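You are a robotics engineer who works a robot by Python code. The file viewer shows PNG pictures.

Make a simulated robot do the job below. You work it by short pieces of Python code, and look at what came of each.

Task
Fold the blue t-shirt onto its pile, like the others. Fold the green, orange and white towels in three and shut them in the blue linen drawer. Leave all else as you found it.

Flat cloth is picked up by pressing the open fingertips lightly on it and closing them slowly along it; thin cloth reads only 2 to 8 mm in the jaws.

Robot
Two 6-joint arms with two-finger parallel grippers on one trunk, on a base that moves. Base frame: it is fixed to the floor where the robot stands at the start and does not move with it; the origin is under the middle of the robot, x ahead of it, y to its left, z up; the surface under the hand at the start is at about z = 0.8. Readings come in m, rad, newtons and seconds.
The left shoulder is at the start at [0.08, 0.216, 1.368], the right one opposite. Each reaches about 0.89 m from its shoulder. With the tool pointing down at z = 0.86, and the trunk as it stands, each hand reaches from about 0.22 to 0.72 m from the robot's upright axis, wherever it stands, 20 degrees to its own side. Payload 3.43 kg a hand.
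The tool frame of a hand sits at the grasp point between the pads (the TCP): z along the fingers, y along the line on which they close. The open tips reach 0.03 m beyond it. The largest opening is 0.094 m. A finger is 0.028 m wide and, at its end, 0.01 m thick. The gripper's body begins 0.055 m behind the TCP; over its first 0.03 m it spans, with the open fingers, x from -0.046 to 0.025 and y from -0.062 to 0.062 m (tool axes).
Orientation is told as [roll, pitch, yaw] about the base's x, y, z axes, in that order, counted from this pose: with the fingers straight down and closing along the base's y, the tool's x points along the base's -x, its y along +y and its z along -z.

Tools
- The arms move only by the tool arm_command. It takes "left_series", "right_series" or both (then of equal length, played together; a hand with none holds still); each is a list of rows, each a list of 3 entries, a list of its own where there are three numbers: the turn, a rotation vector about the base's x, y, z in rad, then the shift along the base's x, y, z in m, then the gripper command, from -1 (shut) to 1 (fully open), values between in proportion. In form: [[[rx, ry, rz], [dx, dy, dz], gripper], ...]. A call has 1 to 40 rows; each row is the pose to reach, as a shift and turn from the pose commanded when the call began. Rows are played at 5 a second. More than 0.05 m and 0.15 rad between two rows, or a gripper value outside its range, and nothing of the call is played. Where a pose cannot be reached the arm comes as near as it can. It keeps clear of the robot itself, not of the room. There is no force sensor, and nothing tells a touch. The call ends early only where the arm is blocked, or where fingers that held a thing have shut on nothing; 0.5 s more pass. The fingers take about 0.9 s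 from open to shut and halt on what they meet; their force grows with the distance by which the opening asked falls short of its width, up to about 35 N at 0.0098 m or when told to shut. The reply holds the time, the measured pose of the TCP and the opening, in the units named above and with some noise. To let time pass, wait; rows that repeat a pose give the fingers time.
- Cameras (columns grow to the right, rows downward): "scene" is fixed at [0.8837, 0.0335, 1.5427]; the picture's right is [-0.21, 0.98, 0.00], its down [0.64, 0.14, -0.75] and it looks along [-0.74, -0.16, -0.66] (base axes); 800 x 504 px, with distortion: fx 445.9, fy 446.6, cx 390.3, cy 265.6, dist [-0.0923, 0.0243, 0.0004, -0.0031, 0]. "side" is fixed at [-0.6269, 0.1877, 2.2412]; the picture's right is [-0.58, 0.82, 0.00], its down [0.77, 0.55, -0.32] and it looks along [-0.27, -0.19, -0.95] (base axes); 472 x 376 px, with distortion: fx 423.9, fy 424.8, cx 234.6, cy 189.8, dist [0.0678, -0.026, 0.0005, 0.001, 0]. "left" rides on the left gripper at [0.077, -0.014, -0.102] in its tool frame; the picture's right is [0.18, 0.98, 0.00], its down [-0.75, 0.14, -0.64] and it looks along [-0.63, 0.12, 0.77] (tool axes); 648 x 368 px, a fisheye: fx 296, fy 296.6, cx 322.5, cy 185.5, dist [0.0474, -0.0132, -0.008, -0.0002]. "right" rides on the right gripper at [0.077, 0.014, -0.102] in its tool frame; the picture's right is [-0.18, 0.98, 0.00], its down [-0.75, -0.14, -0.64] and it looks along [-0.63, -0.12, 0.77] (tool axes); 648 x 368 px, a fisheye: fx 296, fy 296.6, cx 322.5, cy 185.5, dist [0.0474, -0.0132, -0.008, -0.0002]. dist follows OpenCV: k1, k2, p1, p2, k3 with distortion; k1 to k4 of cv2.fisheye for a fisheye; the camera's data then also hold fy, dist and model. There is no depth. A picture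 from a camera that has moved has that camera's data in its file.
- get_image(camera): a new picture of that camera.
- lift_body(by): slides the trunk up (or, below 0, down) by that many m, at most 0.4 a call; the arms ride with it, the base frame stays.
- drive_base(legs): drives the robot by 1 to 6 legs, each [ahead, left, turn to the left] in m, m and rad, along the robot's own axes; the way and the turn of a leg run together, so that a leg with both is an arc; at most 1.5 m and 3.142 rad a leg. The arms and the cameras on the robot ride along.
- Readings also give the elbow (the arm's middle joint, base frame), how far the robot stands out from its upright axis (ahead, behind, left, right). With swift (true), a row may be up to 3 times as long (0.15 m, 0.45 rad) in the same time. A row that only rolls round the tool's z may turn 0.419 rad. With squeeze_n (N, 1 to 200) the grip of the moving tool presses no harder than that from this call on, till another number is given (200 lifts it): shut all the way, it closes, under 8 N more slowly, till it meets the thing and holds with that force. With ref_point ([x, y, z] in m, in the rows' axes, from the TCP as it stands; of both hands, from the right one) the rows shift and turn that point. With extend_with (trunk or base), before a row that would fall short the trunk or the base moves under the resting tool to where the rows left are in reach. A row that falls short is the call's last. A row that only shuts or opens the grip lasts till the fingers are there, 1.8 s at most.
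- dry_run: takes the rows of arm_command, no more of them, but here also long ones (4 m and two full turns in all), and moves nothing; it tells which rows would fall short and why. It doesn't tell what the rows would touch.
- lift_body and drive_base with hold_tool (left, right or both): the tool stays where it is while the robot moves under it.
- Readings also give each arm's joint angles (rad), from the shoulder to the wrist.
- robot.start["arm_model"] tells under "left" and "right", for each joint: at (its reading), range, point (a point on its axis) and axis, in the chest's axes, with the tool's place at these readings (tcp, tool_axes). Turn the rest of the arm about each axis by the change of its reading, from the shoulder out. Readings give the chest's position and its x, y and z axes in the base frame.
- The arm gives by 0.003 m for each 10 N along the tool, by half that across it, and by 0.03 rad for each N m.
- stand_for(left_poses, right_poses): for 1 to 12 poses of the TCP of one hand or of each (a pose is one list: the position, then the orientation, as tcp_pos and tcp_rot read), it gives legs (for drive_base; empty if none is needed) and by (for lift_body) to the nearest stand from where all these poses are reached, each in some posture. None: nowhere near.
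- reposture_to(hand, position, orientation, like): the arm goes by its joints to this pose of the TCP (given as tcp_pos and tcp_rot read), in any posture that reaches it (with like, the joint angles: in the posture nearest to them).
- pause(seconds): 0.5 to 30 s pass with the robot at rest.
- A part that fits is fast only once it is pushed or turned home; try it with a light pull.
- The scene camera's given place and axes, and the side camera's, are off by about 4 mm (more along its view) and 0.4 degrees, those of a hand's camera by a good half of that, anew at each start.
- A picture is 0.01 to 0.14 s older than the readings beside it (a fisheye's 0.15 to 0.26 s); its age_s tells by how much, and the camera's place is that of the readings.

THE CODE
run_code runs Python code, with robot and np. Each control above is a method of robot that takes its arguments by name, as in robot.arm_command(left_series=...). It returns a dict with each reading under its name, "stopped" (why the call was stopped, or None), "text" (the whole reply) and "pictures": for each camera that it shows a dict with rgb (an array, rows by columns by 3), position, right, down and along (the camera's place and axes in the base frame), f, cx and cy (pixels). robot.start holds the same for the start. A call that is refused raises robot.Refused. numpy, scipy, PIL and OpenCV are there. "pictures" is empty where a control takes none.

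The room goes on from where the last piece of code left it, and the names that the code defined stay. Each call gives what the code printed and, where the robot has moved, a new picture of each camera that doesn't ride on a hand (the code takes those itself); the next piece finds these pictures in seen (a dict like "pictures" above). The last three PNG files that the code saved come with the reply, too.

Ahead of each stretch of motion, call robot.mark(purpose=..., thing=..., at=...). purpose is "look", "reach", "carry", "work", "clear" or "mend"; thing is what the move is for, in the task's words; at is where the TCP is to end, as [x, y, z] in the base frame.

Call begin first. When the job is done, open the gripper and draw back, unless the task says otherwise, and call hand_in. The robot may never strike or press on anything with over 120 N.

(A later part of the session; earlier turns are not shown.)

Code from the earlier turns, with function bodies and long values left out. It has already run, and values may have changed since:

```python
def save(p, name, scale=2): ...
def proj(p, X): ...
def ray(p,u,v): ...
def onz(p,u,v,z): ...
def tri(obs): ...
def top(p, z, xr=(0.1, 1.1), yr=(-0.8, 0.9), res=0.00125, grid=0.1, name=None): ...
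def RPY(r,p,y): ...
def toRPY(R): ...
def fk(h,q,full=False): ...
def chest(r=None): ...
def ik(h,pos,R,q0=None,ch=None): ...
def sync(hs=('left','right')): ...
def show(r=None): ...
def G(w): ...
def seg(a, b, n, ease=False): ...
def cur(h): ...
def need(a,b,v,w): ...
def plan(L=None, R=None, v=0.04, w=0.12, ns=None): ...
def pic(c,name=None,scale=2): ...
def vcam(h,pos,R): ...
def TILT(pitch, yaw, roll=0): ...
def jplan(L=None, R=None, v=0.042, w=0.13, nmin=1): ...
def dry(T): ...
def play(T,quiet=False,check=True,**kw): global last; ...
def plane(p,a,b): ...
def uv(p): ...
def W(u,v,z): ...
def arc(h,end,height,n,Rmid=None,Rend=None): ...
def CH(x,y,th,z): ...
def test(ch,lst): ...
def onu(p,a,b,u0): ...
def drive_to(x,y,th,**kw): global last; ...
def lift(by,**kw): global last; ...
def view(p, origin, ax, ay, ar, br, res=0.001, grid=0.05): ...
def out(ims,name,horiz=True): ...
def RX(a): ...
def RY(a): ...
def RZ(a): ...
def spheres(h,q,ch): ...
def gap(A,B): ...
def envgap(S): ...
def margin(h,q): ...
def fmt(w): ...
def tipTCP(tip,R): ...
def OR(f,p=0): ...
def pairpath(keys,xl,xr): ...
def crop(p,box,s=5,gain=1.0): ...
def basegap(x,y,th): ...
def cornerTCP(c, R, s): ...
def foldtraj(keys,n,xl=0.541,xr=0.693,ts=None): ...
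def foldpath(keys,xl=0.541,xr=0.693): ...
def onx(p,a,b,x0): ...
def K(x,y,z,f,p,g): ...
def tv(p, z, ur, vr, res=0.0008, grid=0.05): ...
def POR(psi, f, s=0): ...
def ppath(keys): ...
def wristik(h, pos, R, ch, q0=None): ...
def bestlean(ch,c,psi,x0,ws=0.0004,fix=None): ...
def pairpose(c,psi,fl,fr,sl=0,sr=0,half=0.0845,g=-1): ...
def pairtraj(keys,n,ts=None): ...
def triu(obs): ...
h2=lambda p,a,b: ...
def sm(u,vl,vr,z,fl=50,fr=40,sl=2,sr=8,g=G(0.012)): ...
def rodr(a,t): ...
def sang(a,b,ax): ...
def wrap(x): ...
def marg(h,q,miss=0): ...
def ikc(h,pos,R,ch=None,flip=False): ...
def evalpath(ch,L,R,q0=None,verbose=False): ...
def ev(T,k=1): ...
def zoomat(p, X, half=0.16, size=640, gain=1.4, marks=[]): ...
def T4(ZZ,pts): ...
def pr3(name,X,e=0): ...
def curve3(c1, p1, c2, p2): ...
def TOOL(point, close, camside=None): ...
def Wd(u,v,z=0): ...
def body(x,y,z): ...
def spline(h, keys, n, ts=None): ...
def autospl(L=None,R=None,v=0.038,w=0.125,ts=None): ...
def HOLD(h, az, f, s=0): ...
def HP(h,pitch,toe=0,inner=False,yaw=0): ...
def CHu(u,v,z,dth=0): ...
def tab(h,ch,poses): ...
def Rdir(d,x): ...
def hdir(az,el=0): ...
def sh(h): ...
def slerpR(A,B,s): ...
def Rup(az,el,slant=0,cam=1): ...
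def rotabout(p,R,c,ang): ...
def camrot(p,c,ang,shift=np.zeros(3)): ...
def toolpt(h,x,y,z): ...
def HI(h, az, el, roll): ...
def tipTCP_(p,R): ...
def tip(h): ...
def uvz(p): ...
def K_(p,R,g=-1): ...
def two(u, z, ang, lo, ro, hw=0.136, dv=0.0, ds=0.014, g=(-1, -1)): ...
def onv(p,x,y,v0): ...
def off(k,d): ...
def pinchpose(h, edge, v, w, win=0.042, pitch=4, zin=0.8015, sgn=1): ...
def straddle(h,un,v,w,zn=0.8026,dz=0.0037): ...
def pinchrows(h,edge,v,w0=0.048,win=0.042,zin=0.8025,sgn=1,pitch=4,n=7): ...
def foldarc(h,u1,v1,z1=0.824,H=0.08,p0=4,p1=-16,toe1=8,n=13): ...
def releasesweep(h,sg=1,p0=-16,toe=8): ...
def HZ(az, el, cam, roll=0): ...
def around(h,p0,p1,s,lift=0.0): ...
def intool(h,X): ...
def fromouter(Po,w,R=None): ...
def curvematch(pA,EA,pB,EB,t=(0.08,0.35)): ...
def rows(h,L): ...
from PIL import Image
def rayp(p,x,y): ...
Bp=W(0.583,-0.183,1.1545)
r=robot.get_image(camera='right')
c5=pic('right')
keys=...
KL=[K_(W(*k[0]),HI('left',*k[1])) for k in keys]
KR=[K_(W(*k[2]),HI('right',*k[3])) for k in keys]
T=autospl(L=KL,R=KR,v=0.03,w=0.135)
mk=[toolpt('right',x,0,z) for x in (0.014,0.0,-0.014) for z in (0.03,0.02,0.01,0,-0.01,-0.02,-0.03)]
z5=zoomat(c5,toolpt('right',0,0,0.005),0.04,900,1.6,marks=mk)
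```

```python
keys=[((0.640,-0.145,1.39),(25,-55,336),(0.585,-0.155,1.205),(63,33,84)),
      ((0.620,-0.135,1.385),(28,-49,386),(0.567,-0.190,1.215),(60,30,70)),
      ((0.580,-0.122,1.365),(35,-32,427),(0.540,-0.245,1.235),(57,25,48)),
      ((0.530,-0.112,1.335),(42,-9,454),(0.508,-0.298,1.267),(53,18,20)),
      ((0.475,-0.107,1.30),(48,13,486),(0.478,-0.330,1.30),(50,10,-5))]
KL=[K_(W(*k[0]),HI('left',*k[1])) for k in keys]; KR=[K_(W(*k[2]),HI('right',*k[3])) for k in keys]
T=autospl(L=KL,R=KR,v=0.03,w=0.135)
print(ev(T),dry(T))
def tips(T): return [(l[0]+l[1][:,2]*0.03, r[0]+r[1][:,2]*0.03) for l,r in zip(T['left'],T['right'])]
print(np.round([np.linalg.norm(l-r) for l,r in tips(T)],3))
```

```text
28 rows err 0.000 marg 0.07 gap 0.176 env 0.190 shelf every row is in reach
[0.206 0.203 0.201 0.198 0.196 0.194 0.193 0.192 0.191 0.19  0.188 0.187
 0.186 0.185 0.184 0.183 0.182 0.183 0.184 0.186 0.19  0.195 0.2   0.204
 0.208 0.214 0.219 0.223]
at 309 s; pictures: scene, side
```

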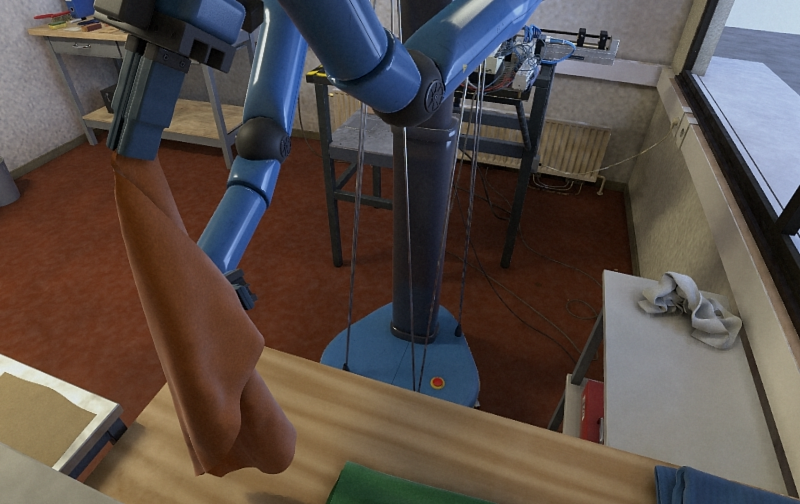

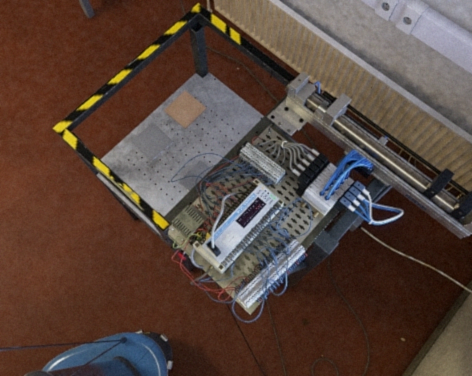

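```python
robot.mark(purpose='work',thing='orange towel',at=[float(x) for x in T['right'][-1][0]])
play(T)
a=pic('scene','a.png'); b=pic('left','b.png'); c=pic('right','c.png')
```

```text
t 315.3 stopped None base [-0.1052, -0.1222, -0.126] chest z 1.4579
  left [0.4409, -0.1427, 1.293] [ 111.4   51.8 -127.9] w 0.0027 q [-0.044, 0.031, 0.0, 2.145, 1.278, -0.801, 2.833] err [ 0.1  0.1 -0.3]
  right [0.411, -0.4077, 1.294] [100.1  -4.8 -48.2] w 0.007 q [0.419, 0.155, 0.0, 2.028, 1.56, -1.246, 0.506] err [ 0.9  0.8 -0.8]
at 318 s; pictures: scene, side, a.png, b.png, c.png
```

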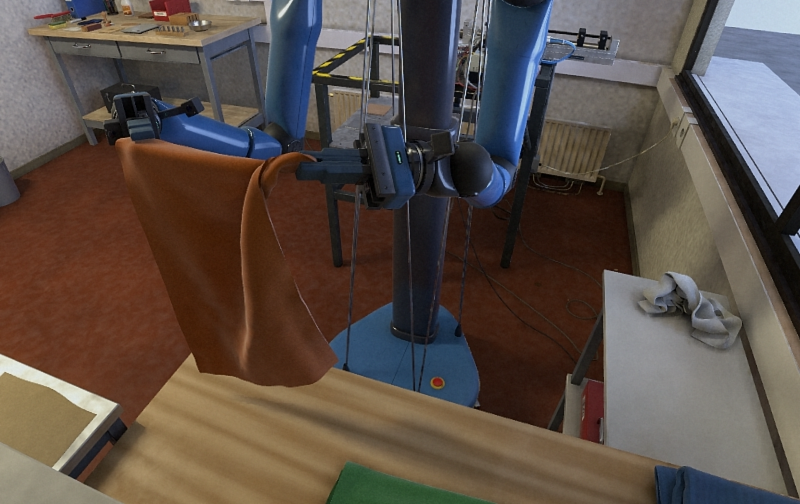

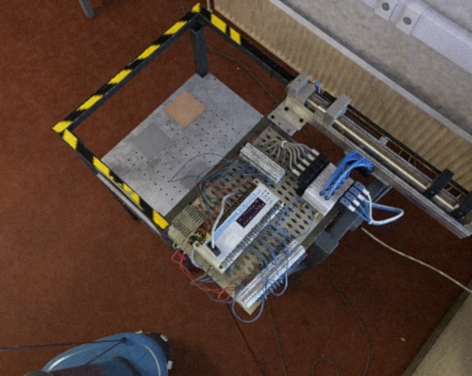

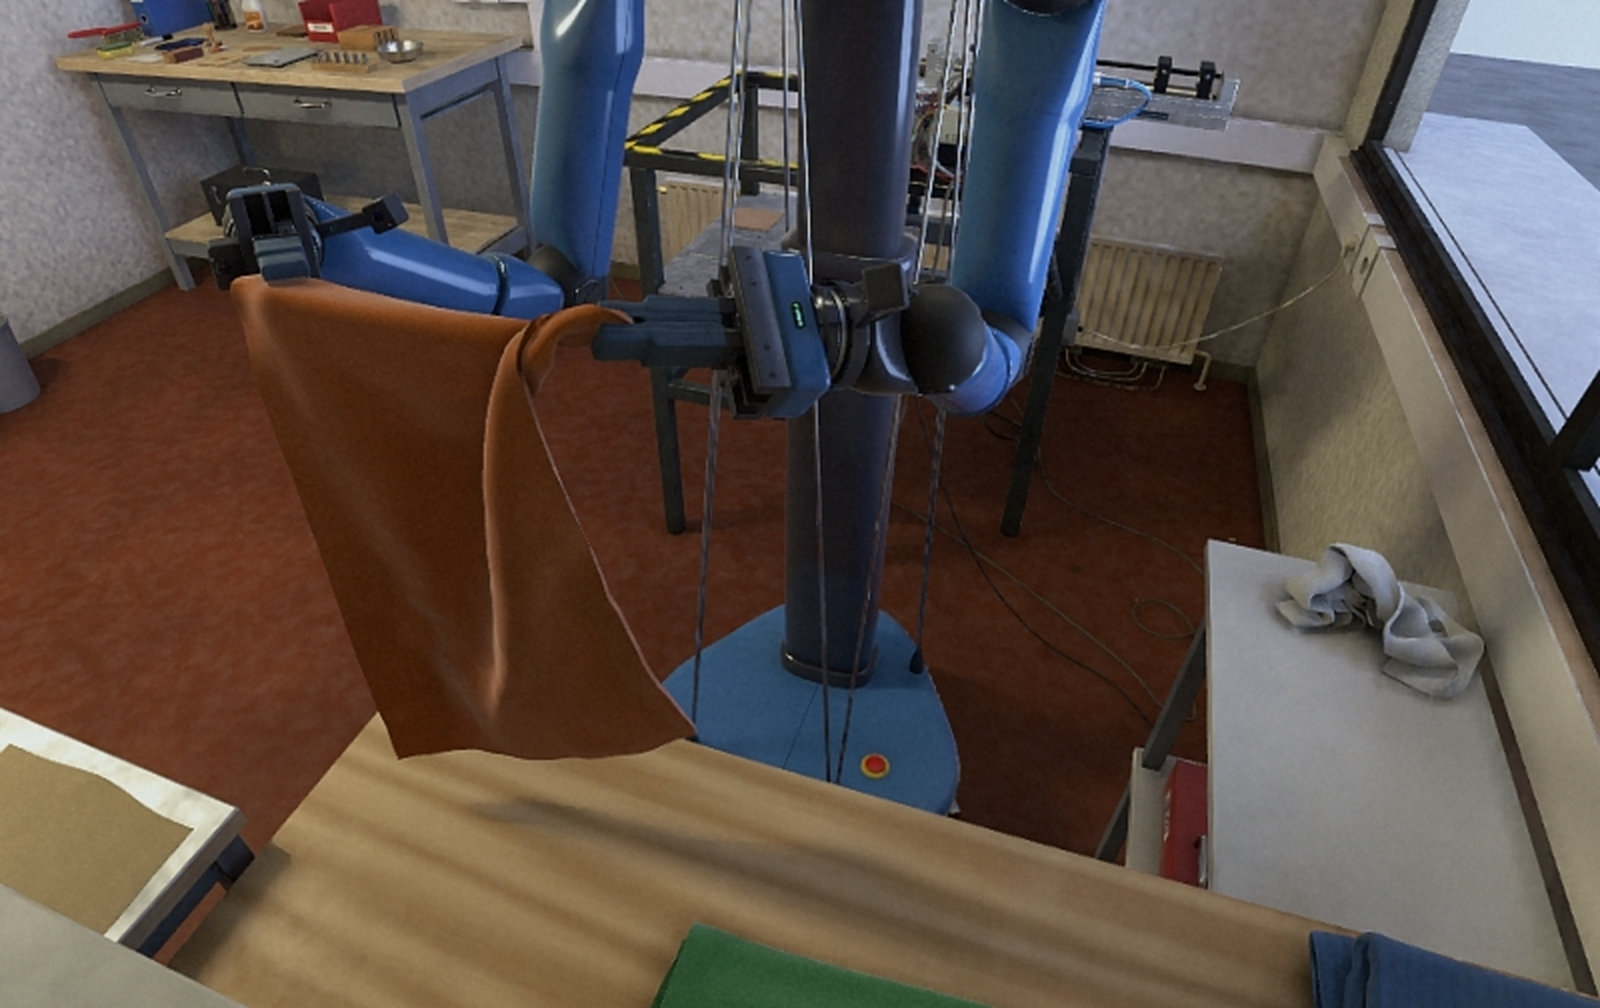

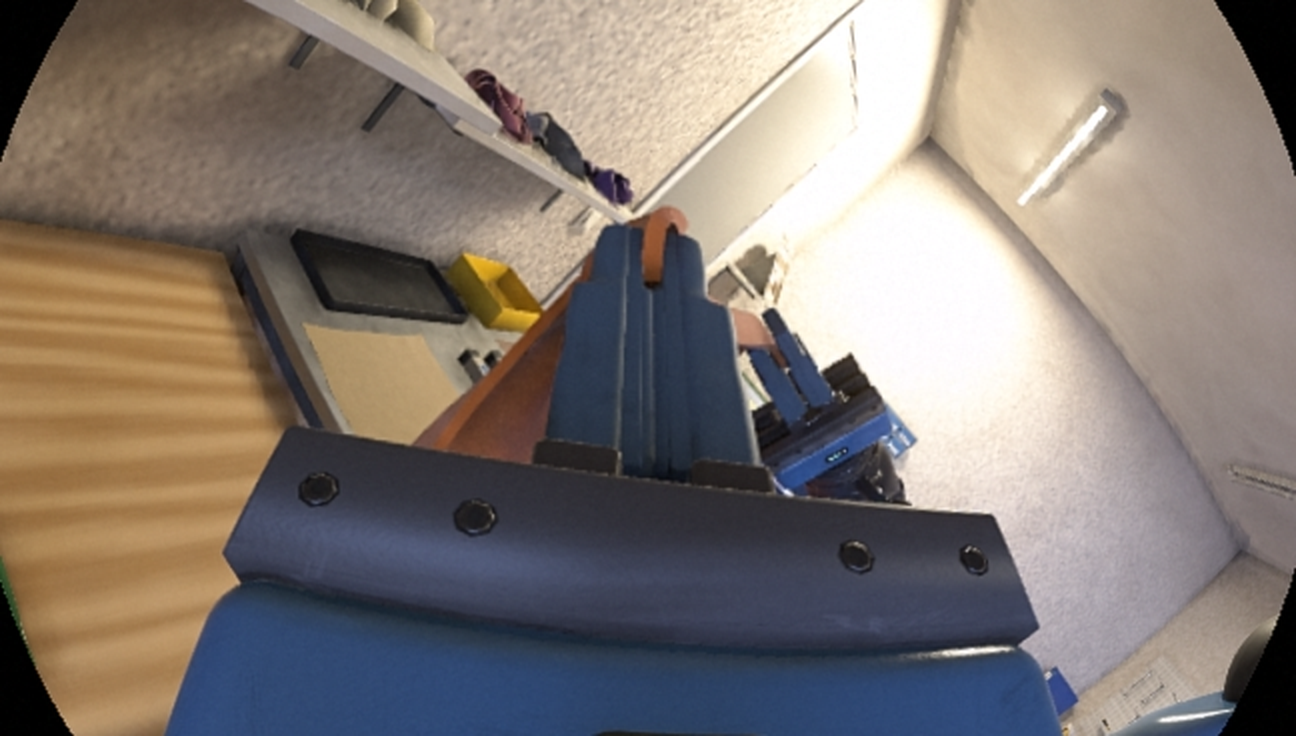

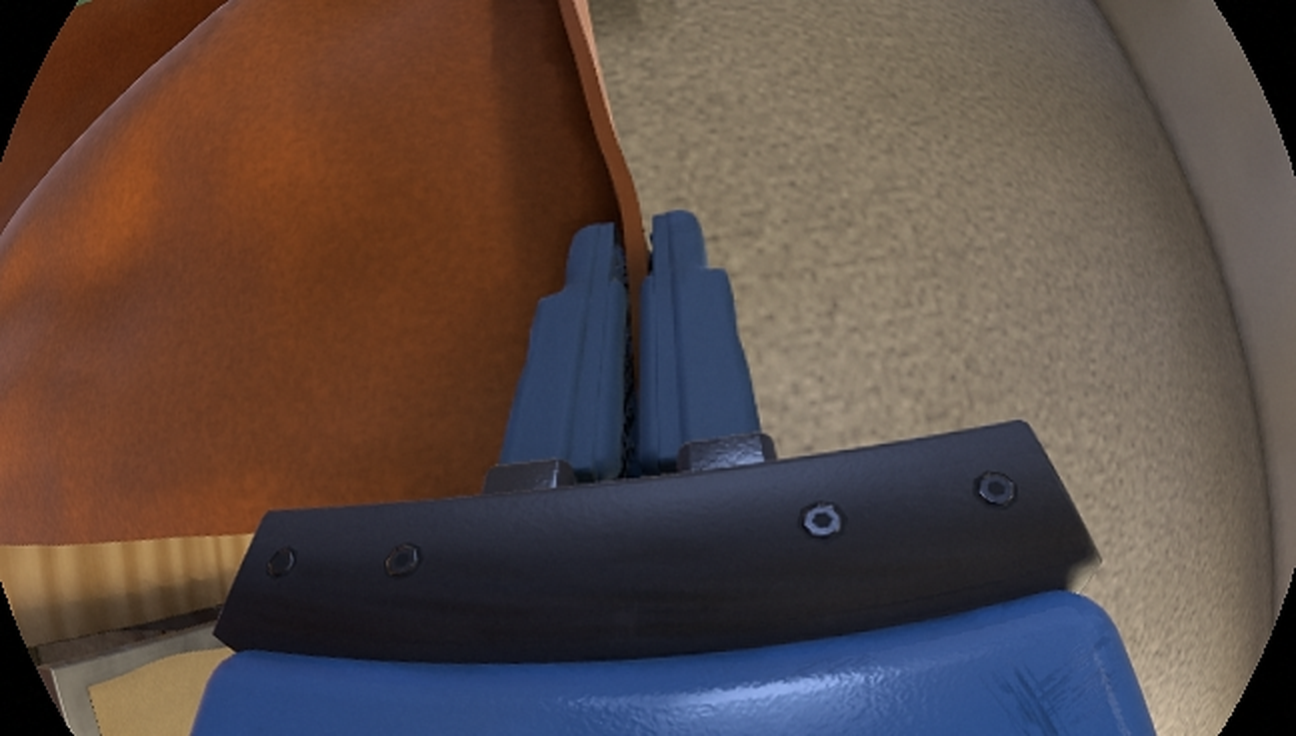

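```python
a=pic('scene'); b=pic('left'); c=pic('right')
X=tip('left')+Wd(0,-0.025,-0.015)
out([zoomat(a,X,0.06,900,2.0)['show']],'a.png')
out([zoomat(a,W(0.48,-0.22,1.08),0.26,900,1.9)['show']],'b.png')
out([zoomat(b,tip('left'),0.04,700,1.5)['show']],'c.png')
```

```text
at 319 s; pictures: a.png, b.png, c.png
```

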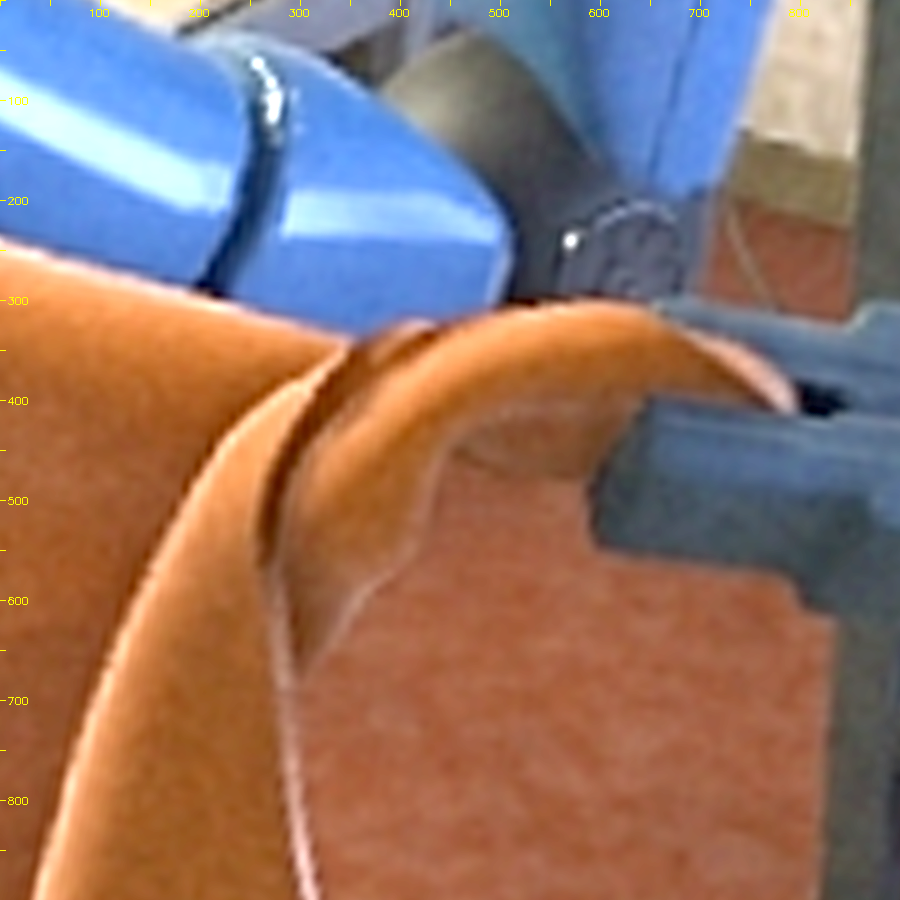

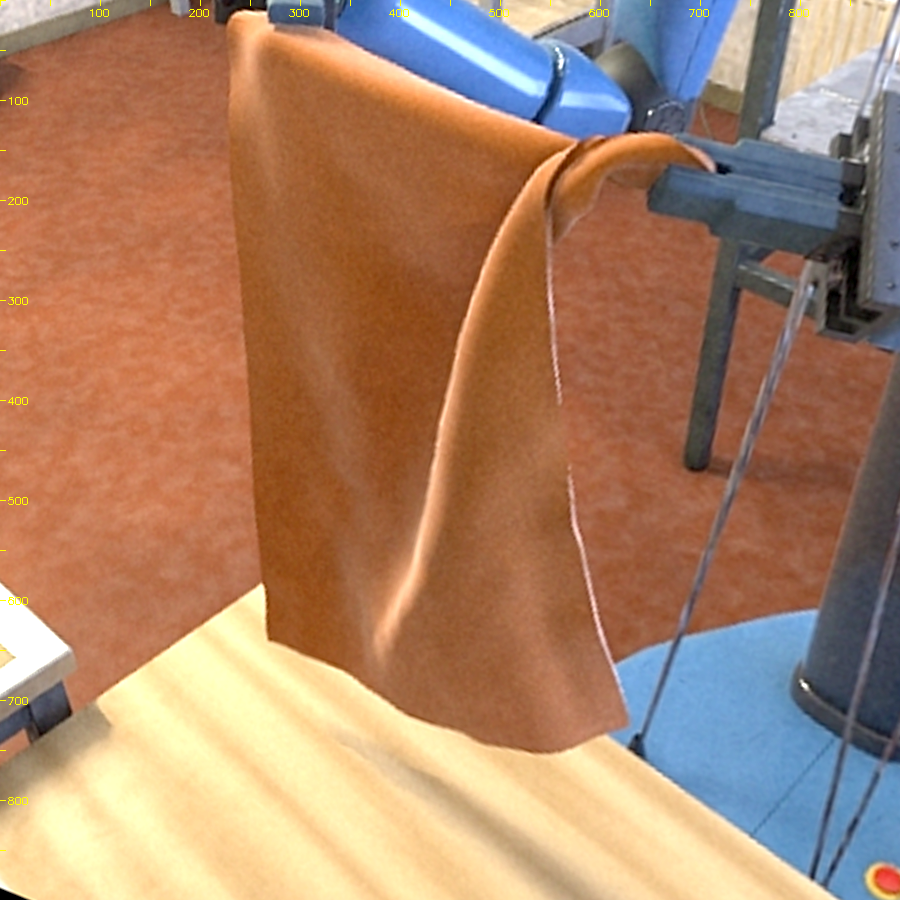

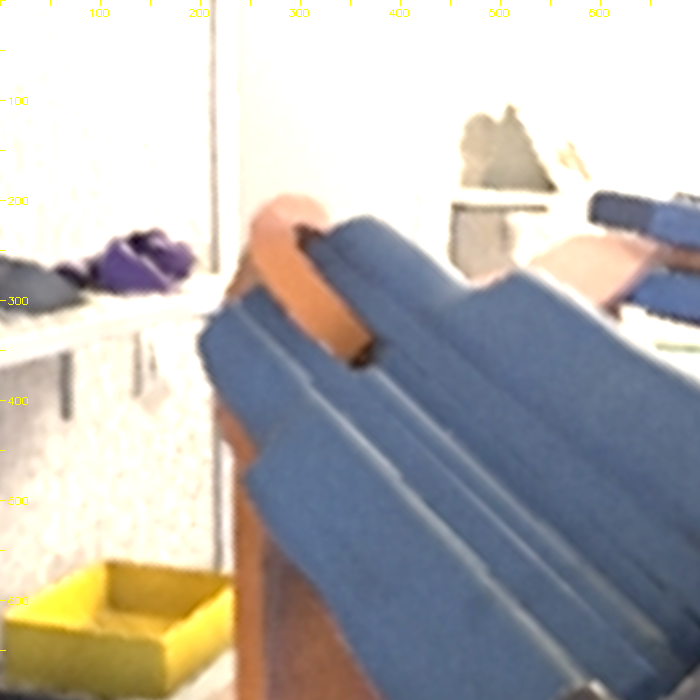

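```python
import copy
ps=[pic('scene') for i in range(4)]
am=dict(ps[-1]); am['rgb']=np.clip(np.mean([p['rgb'].astype(float) for p in ps],0),0,255).astype(np.uint8)
X=tip('left')+Wd(0,-0.035,-0.018)
z=zoomat(am,X,0.05,1000,2.2)
out([z['show']],'a.png')
im=am['rgb'][135:225,235:335].astype(float)
im=np.clip((im/255)**0.75*1.5,0,1)*255
Image.fromarray(im.astype(np.uint8)).resize((1100,990),Image.LANCZOS).save('b.png')
print(proj(c,tip('left')))
```

```text
[273.96631254 -88.82344093]
at 319 s; pictures: a.png, b.png
```

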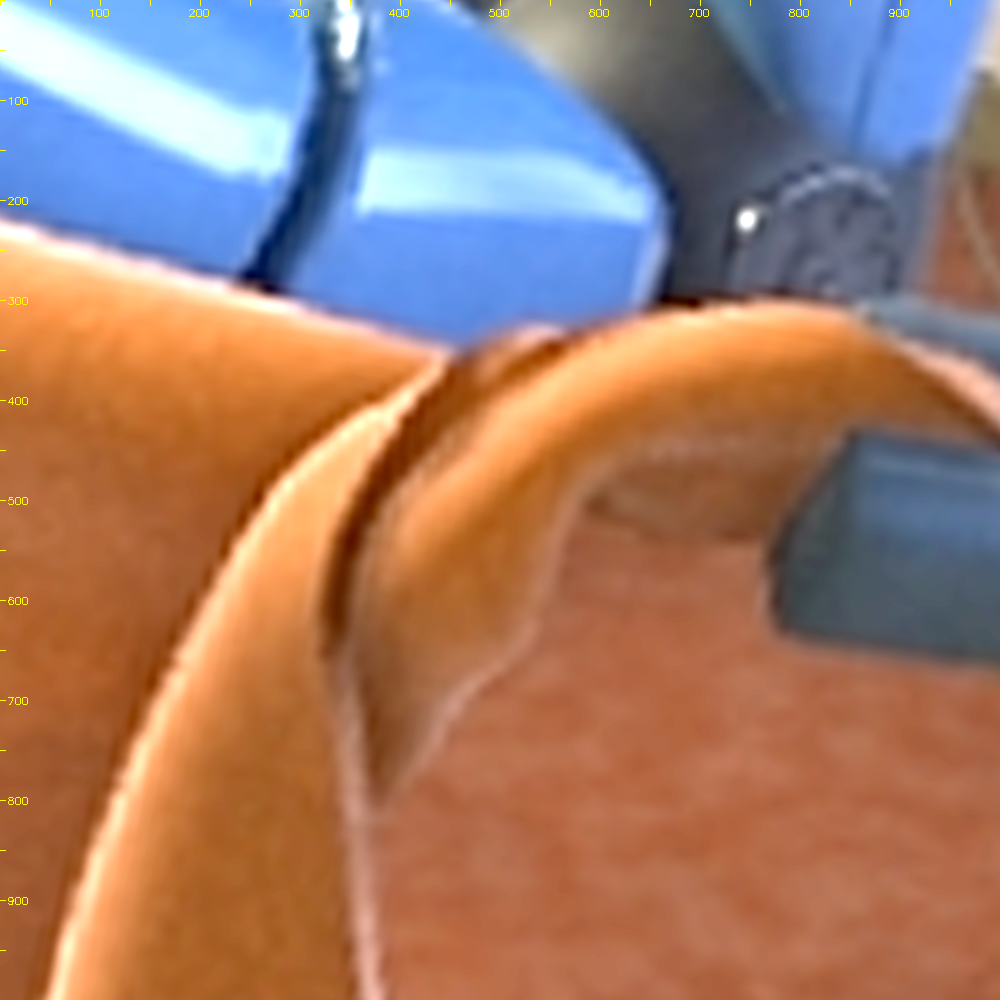

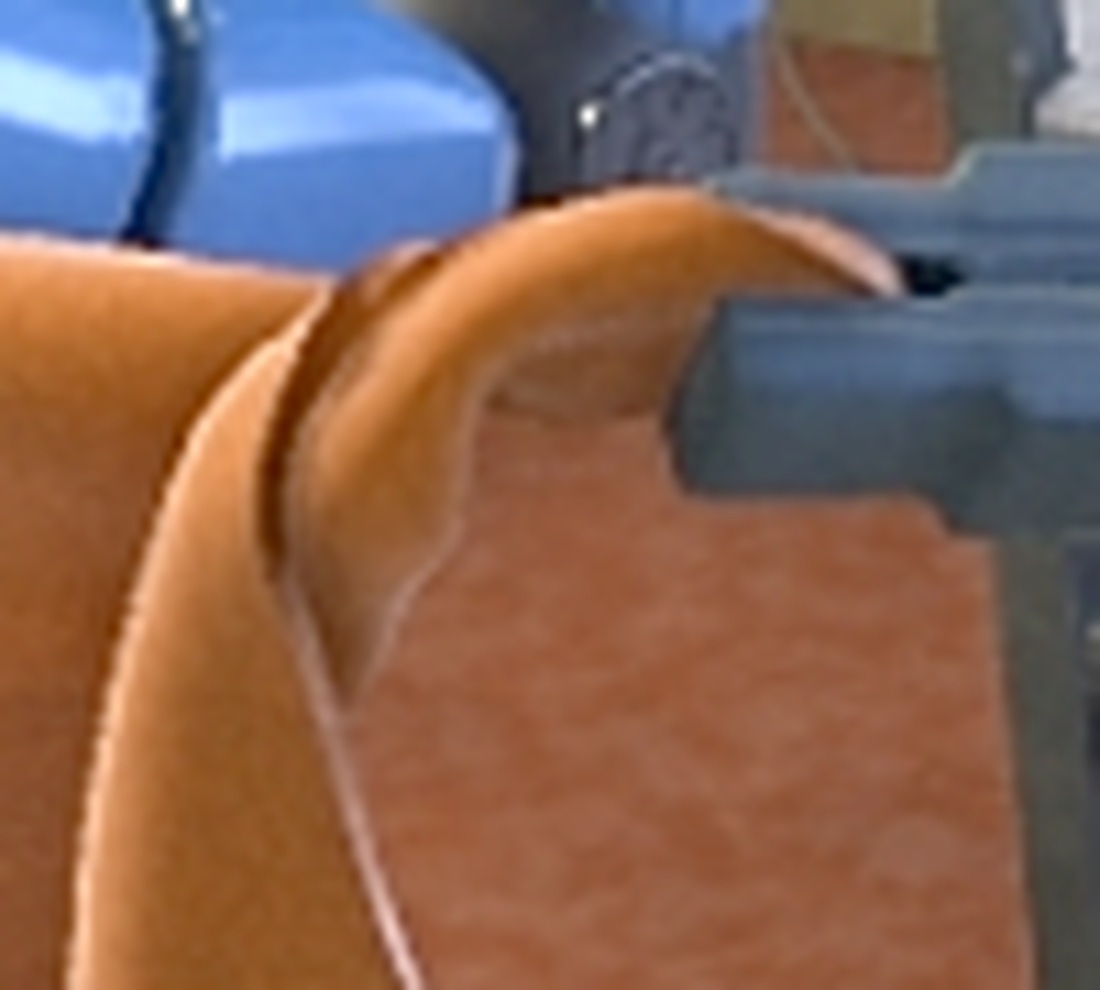

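```python
def maxroll(ch,ptip,az,el,lim=2.92):
    R=HI('left',az,el,90)
    r=ikc('left',ptip-R[:,2]*0.03,R,ch)
    q=r[0] if isinstance(r,tuple) else r
    j7=q[6]%(2*np.pi)
    return 90+np.degrees(lim-j7),np.round(q,2)
def ideal(beta):
    es=Wd(0,-1,0); el_=Wd(np.sin(np.radians(beta)),0,-np.cos(np.radians(beta)))
    d=(es+el_)/2**.5; x=(el_-es)/2**.5
    return np.column_stack([x,np.cross(d,x),d])
from scipy.spatial.transform import Rotation as Rot
def devi(R):
    an=[np.degrees(Rot.from_matrix(R@ideal(bb).T).magnitude()) for bb in range(0,181,5)]
    i=int(np.argmin(an)); return 'tot %d beta %d res %d'%(an[0],5*i,an[i])
print(devi(HI('left',45,0,180)),devi(HI('left',48,13,126)))
for cz in (1.458,1.505):
    ch=CHu(-0.09,-0.135,cz)
    for z in (1.16,):
        for az in (30,45,60,80):
            for el in (-20,0,20,35):
                m,q=maxroll(ch,W(0.33,-0.107,z),az,el)
                print(cz,z,az,el,round(m),q,devi(HI('left',az,el,m)))
```

```text
tot 90 beta 90 res 0 tot 139 beta 140 res 27
1.458 1.16 30 -20 80 [-0.48 -0.46  0.    2.54  0.06 -0.86  3.09] tot 157 beta 150 res 83
1.458 1.16 30 0 91 [-0.47 -0.57  0.    2.34  0.25 -0.21  2.9 ] tot 157 beta 150 res 68
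1.458 1.16 30 20 250 [-0.48 -0.52  0.    2.06  3.03 -0.38  0.12] tot 84 beta 60 res 64
1.458 1.16 30 35 254 [-0.48 -0.41  0.    1.83  3.1  -0.77  0.06] tot 96 beta 65 res 74
1.458 1.16 45 -20 112 [-0.17 -0.39  0.    2.5   0.67 -1.07  2.54] tot 136 beta 130 res 60
1.458 1.16 45 0 146 [-0.12 -0.5   0.    2.31  1.28 -0.7   1.94] tot 115 beta 115 res 23
1.458 1.16 45 20 193 [-0.17 -0.47  0.    2.03  2.14 -0.7   1.11] tot 96 beta 95 res 23
1.458 1.16 45 35 217 [-0.25 -0.38  0.    1.8   2.58 -0.91  0.7 ] tot 99 beta 90 res 50
1.458 1.16 60 -20 126 [ 0.02 -0.26  0.    2.4   0.99 -1.37  2.3 ] tot 130 beta 125 res 52
1.458 1.16 60 0 149 [ 0.07 -0.36  0.    2.21  1.43 -1.14  1.89] tot 116 beta 115 res 23
1.458 1.16 60 20 176 [ 0.02 -0.35  0.    1.96  1.95 -1.08  1.42] tot 106 beta 105 res 19
1.458 1.16 60 35 195 [-0.09 -0.28  0.    1.73  2.32 -1.16  1.09] tot 106 beta 100 res 41
1.458 1.16 80 -20 134 [ 0.1  -0.05  0.    2.21  1.24 -1.7   2.15] tot 131 beta 125 res 55
1.458 1.16 80 0 149 [ 0.15 -0.13  0.    2.02  1.56 -1.54  1.89] tot 122 beta 120 res 36
1.458 1.16 80 20 165 [ 0.1  -0.15  0.    1.79  1.92 -1.48  1.61] tot 116 beta 115 res 33
1.458 1.16 80 35 178 [ 0.01 -0.12  0.    1.59  2.2  -1.49  1.39] tot 115 beta 110 res 44
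1.505 1.16 30 -20 81 [-0.48 -0.51  0.    2.42  0.07 -0.69  3.07] tot 156 beta 150 res 83
1.505 1.16 30 0 121 [-0.47 -0.57  0.    2.2   0.76 -0.07  2.38] tot 133 beta 130 res 48
1.505 1.16 30 20 252 [-0.48 -0.49  0.    1.9   3.06 -0.52  0.09] tot 84 beta 55 res 66
1.505 1.16 30 35 255 [-0.48 -0.37  0.    1.64  3.1  -0.91  0.05] tot 96 beta 65 res 75
1.505 1.16 45 -20 120 [-0.17 -0.45  0.    2.38  0.74 -0.93  2.4 ] tot 129 beta 120 res 55
1.505 1.16 45 0 160 [-0.12 -0.51  0.    2.16  1.46 -0.67  1.71] tot 105 beta 105 res 14
1.505 1.16 45 20 203 [-0.17 -0.44  0.    1.87  2.26 -0.78  0.95] tot 91 beta 90 res 30
1.505 1.16 45 35 222 [-0.25 -0.33  0.    1.62  2.63 -1.03  0.61] tot 97 beta 85 res 54
1.505 1.16 60 -20 134 [ 0.02 -0.31  0.    2.29  1.03 -1.28  2.15] tot 122 beta 115 res 47
1.505 1.16 60 0 159 [ 0.07 -0.37  0.    2.08  1.51 -1.12  1.72] tot 108 beta 105 res 19
1.505 1.16 60 20 184 [ 0.02 -0.33  0.    1.79  2.01 -1.14  1.27] tot 101 beta 100 res 24
1.505 1.16 60 35 201 [-0.09 -0.24  0.    1.55  2.36 -1.26  0.98] tot 102 beta 95 res 45
1.505 1.16 80 -20 143 [ 0.1  -0.1   0.    2.11  1.22 -1.65  2.  ] tot 123 beta 115 res 52
1.505 1.16 80 0 157 [ 0.15 -0.15  0.    1.89  1.57 -1.54  1.75] tot 114 beta 110 res 35
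1.505 1.16 80 20 173 [ 0.1  -0.13  0.    1.62  1.93 -1.53  1.47] tot 110 beta 105 res 36
1.505 1.16 80 35 185 [ 0.01 -0.08  0.    1.39  2.2  -1.58  1.27] tot 110 beta 105 res 48
at 319 s; pictures: none, as the robot has not moved
```

```python
ch=chest()
ks=[((0.42,-0.107,1.285),(46,17),(0.42,-0.333,1.285)),
    ((0.36,-0.107,1.25),(44,20),(0.36,-0.336,1.25)),
    ((0.328,-0.107,1.205),(43,19),(0.328,-0.338,1.205)),
    ((0.32,-0.107,1.165),(43,17),(0.32,-0.339,1.165))]
KL=[];KR=[]
for l,(az,el),r in ks:
    m,q=maxroll(ch,W(*l),az,el,2.88); m=min(m,190); print(round(m),q)
    KL.append(K_(W(*l),HI('left',az,el,m))); KR.append(K_(W(*r),HI('right',50,8,0)))
T=autospl(L=KL,R=KR,v=0.028,w=0.12)
print(ev(T),dry(T))
print(np.round([np.linalg.norm(l-r) for l,r in tips(T)],3))
```

```text
140 [-0.08 -0.16  0.    2.24  1.42 -0.69  2.01]
163 [-0.15 -0.38  0.    2.26  1.74 -0.58  1.61]
181 [-0.19 -0.5   0.    2.21  1.98 -0.58  1.3 ]
188 [-0.19 -0.53  0.    2.12  2.07 -0.61  1.17]
10 rows err 0.000 marg 0.10 gap 0.218 env 0.300 table right hand would fall short: row 9, 10 (row 9: the arm would meet the robot's body; short by 0.021 m and 0.0 rad; the last pose is in reach with the trunk moved by -0.1 m; with extend_with the robot looks for a place from which the rows are in reach)
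[0.224 0.226 0.227 0.227 0.228 0.229 0.23  0.231 0.231 0.232]
at 319 s; pictures: scene, side
```

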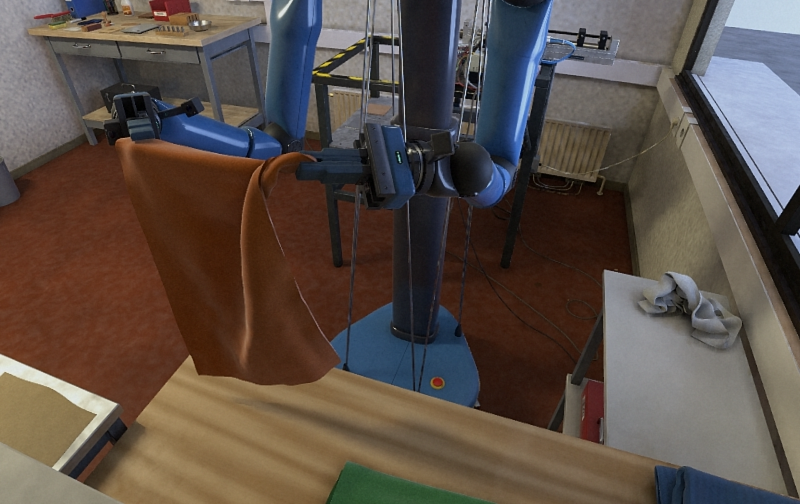

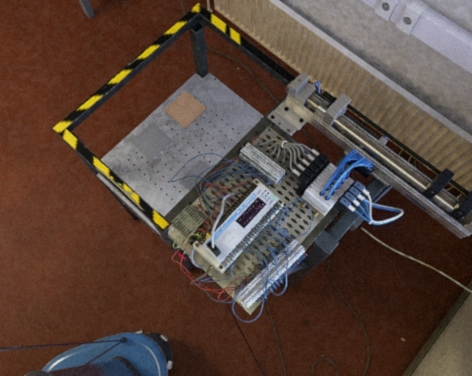

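```python
def mk(azr,elr,uu):
    ks=[((0.42,-0.107,1.285),(46,17),(0.42,-0.333,1.285),.3),
        ((0.365,-0.107,1.25),(44,20),(0.365,-0.336,1.25),.6),
        ((uu+0.008,-0.107,1.205),(43,19),(uu+0.008,-0.338,1.205),.85),
        ((uu,-0.107,1.165),(43,17),(uu,-0.339,1.165),1)]
    KL=[];KR=[]
    for l,(az,el),r,s in ks:
        m,q=maxroll(ch,W(*l),az,el,2.88); m=min(m,190)
        KL.append(K_(W(*l),HI('left',az,el,m))); KR.append(K_(W(*r),HI('right',50+(azr-50)*s,10+(elr-10)*s,-5+10*s)))
    return autospl(L=KL,R=KR,v=0.028,w=0.12)
for p_ in [(55,-8,0.328),(62,-5,0.328),(50,-12,0.33)]:
    T=mk(*p_); print(p_,ev(T),dry(T)[:150])
```

```text
(55, -8, 0.328) 10 rows err 0.000 marg 0.10 gap 0.218 env 0.299 table every row is in reach
(62, -5, 0.328) 10 rows err 0.000 marg 0.10 gap 0.218 env 0.299 table every row is in reach
(50, -12, 0.33) 10 rows err 0.000 marg 0.10 gap 0.218 env 0.299 table every row is in reach
at 319 s; pictures: scene, side
```

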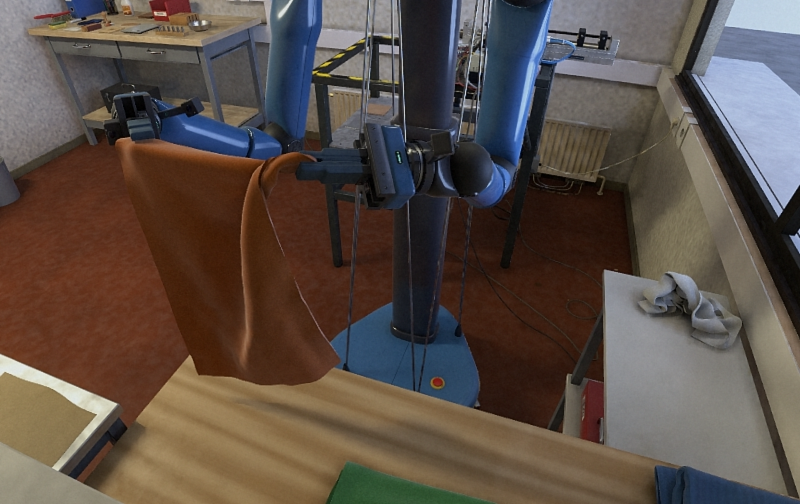

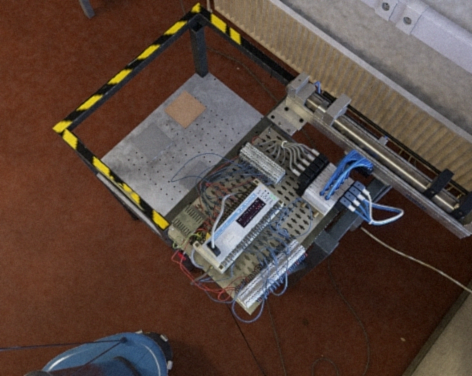

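```python
T=mk(52,-8,0.328); d_=dry(T); print(d_)
if d_.startswith('every'):
    robot.mark(purpose='carry',thing='orange towel',at=[float(x) for x in T['right'][-1][0]])
    play(T)
    a=pic('scene'); b=pic('left','b.png'); c=pic('right','c.png')
    out([zoomat(a,W(0.35,-0.22,0.98),0.26,900,1.9)['show'],zoomat(a,tip('left')+Wd(0,-0.03,-0.02),0.07,900,2.0)['show']],'a.png')
```

```text
every row is in reach
t 321.6 stopped None base [-0.1052, -0.1222, -0.126] chest z 1.4579
  left [0.2933, -0.1256, 1.1557] [ 107.    -6.8 -142.5] w 0.0027 q [-0.176, -0.504, 0.0, 2.108, 2.042, -0.62, 2.892] err [-0.   0.4 -0.5]
  right [0.262, -0.3982, 1.169] [ 81.8   4.8 -46.1] w 0.007 q [0.705, -0.223, 0.0, 2.234, 1.461, -1.672, 0.517] err [ 1.2  0.9 -0.2]
at 323 s; pictures: scene, side, b.png, c.png, a.png
```

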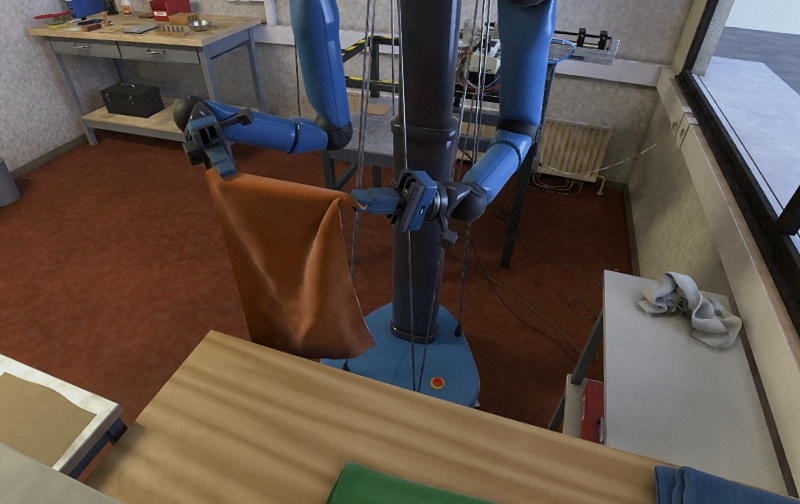

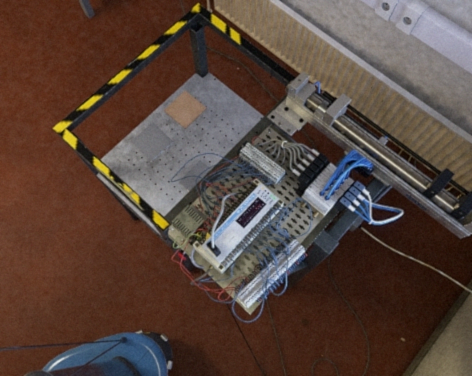

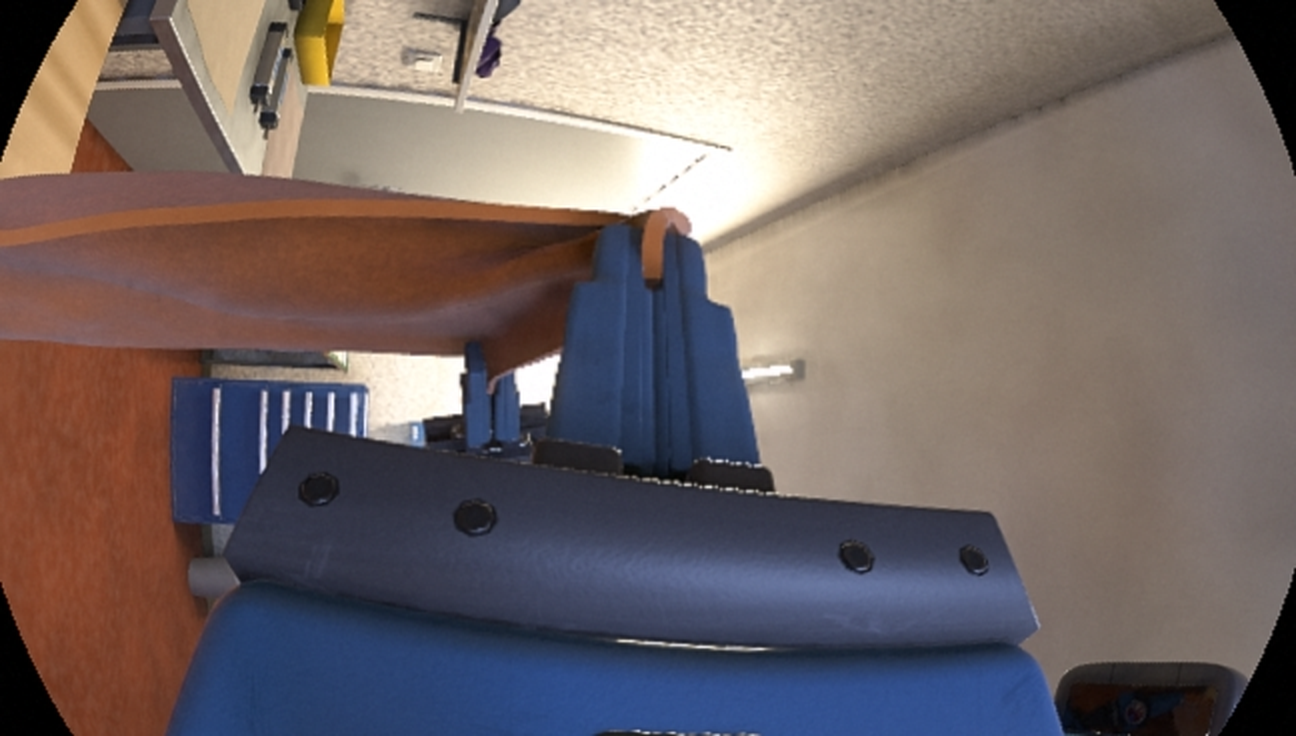

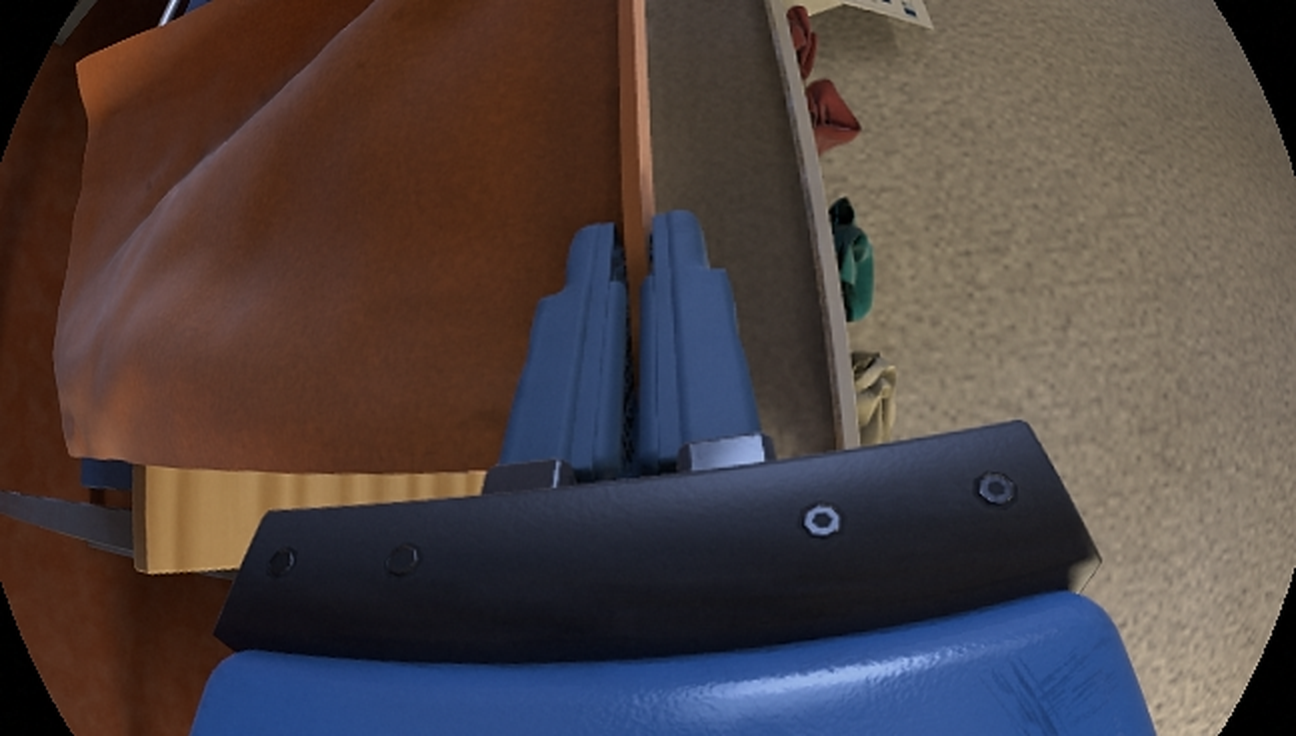

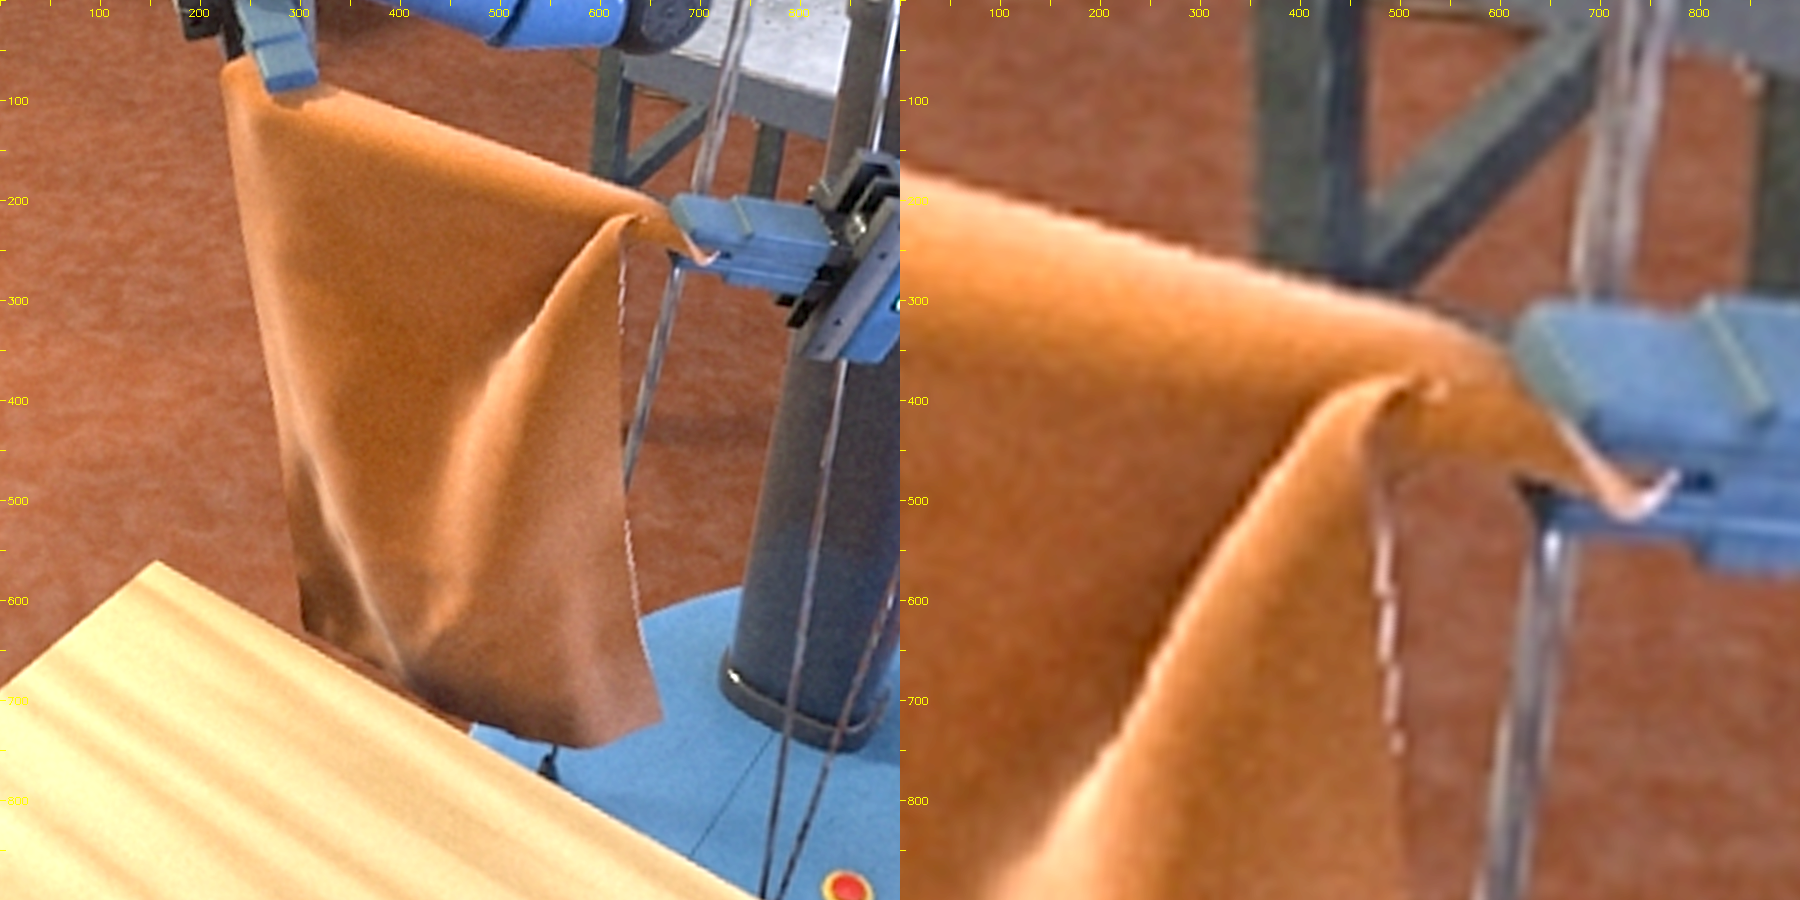

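```python
a=pic('scene'); c=pic('right'); b=pic('left')
za=zoomat(a,W(0.34,-0.22,0.76),0.20,800,2.0); zc=zoomat(c,W(0.34,-0.22,0.76),0.20,800,2.0)
out([za['show'],zc['show']],'a.png')
print(uvz(tip('left')),uvz(tip('right')))
```

```text
[ 0.328 -0.107  1.165] [ 0.328 -0.339  1.165]
at 325 s; pictures: a.png
```

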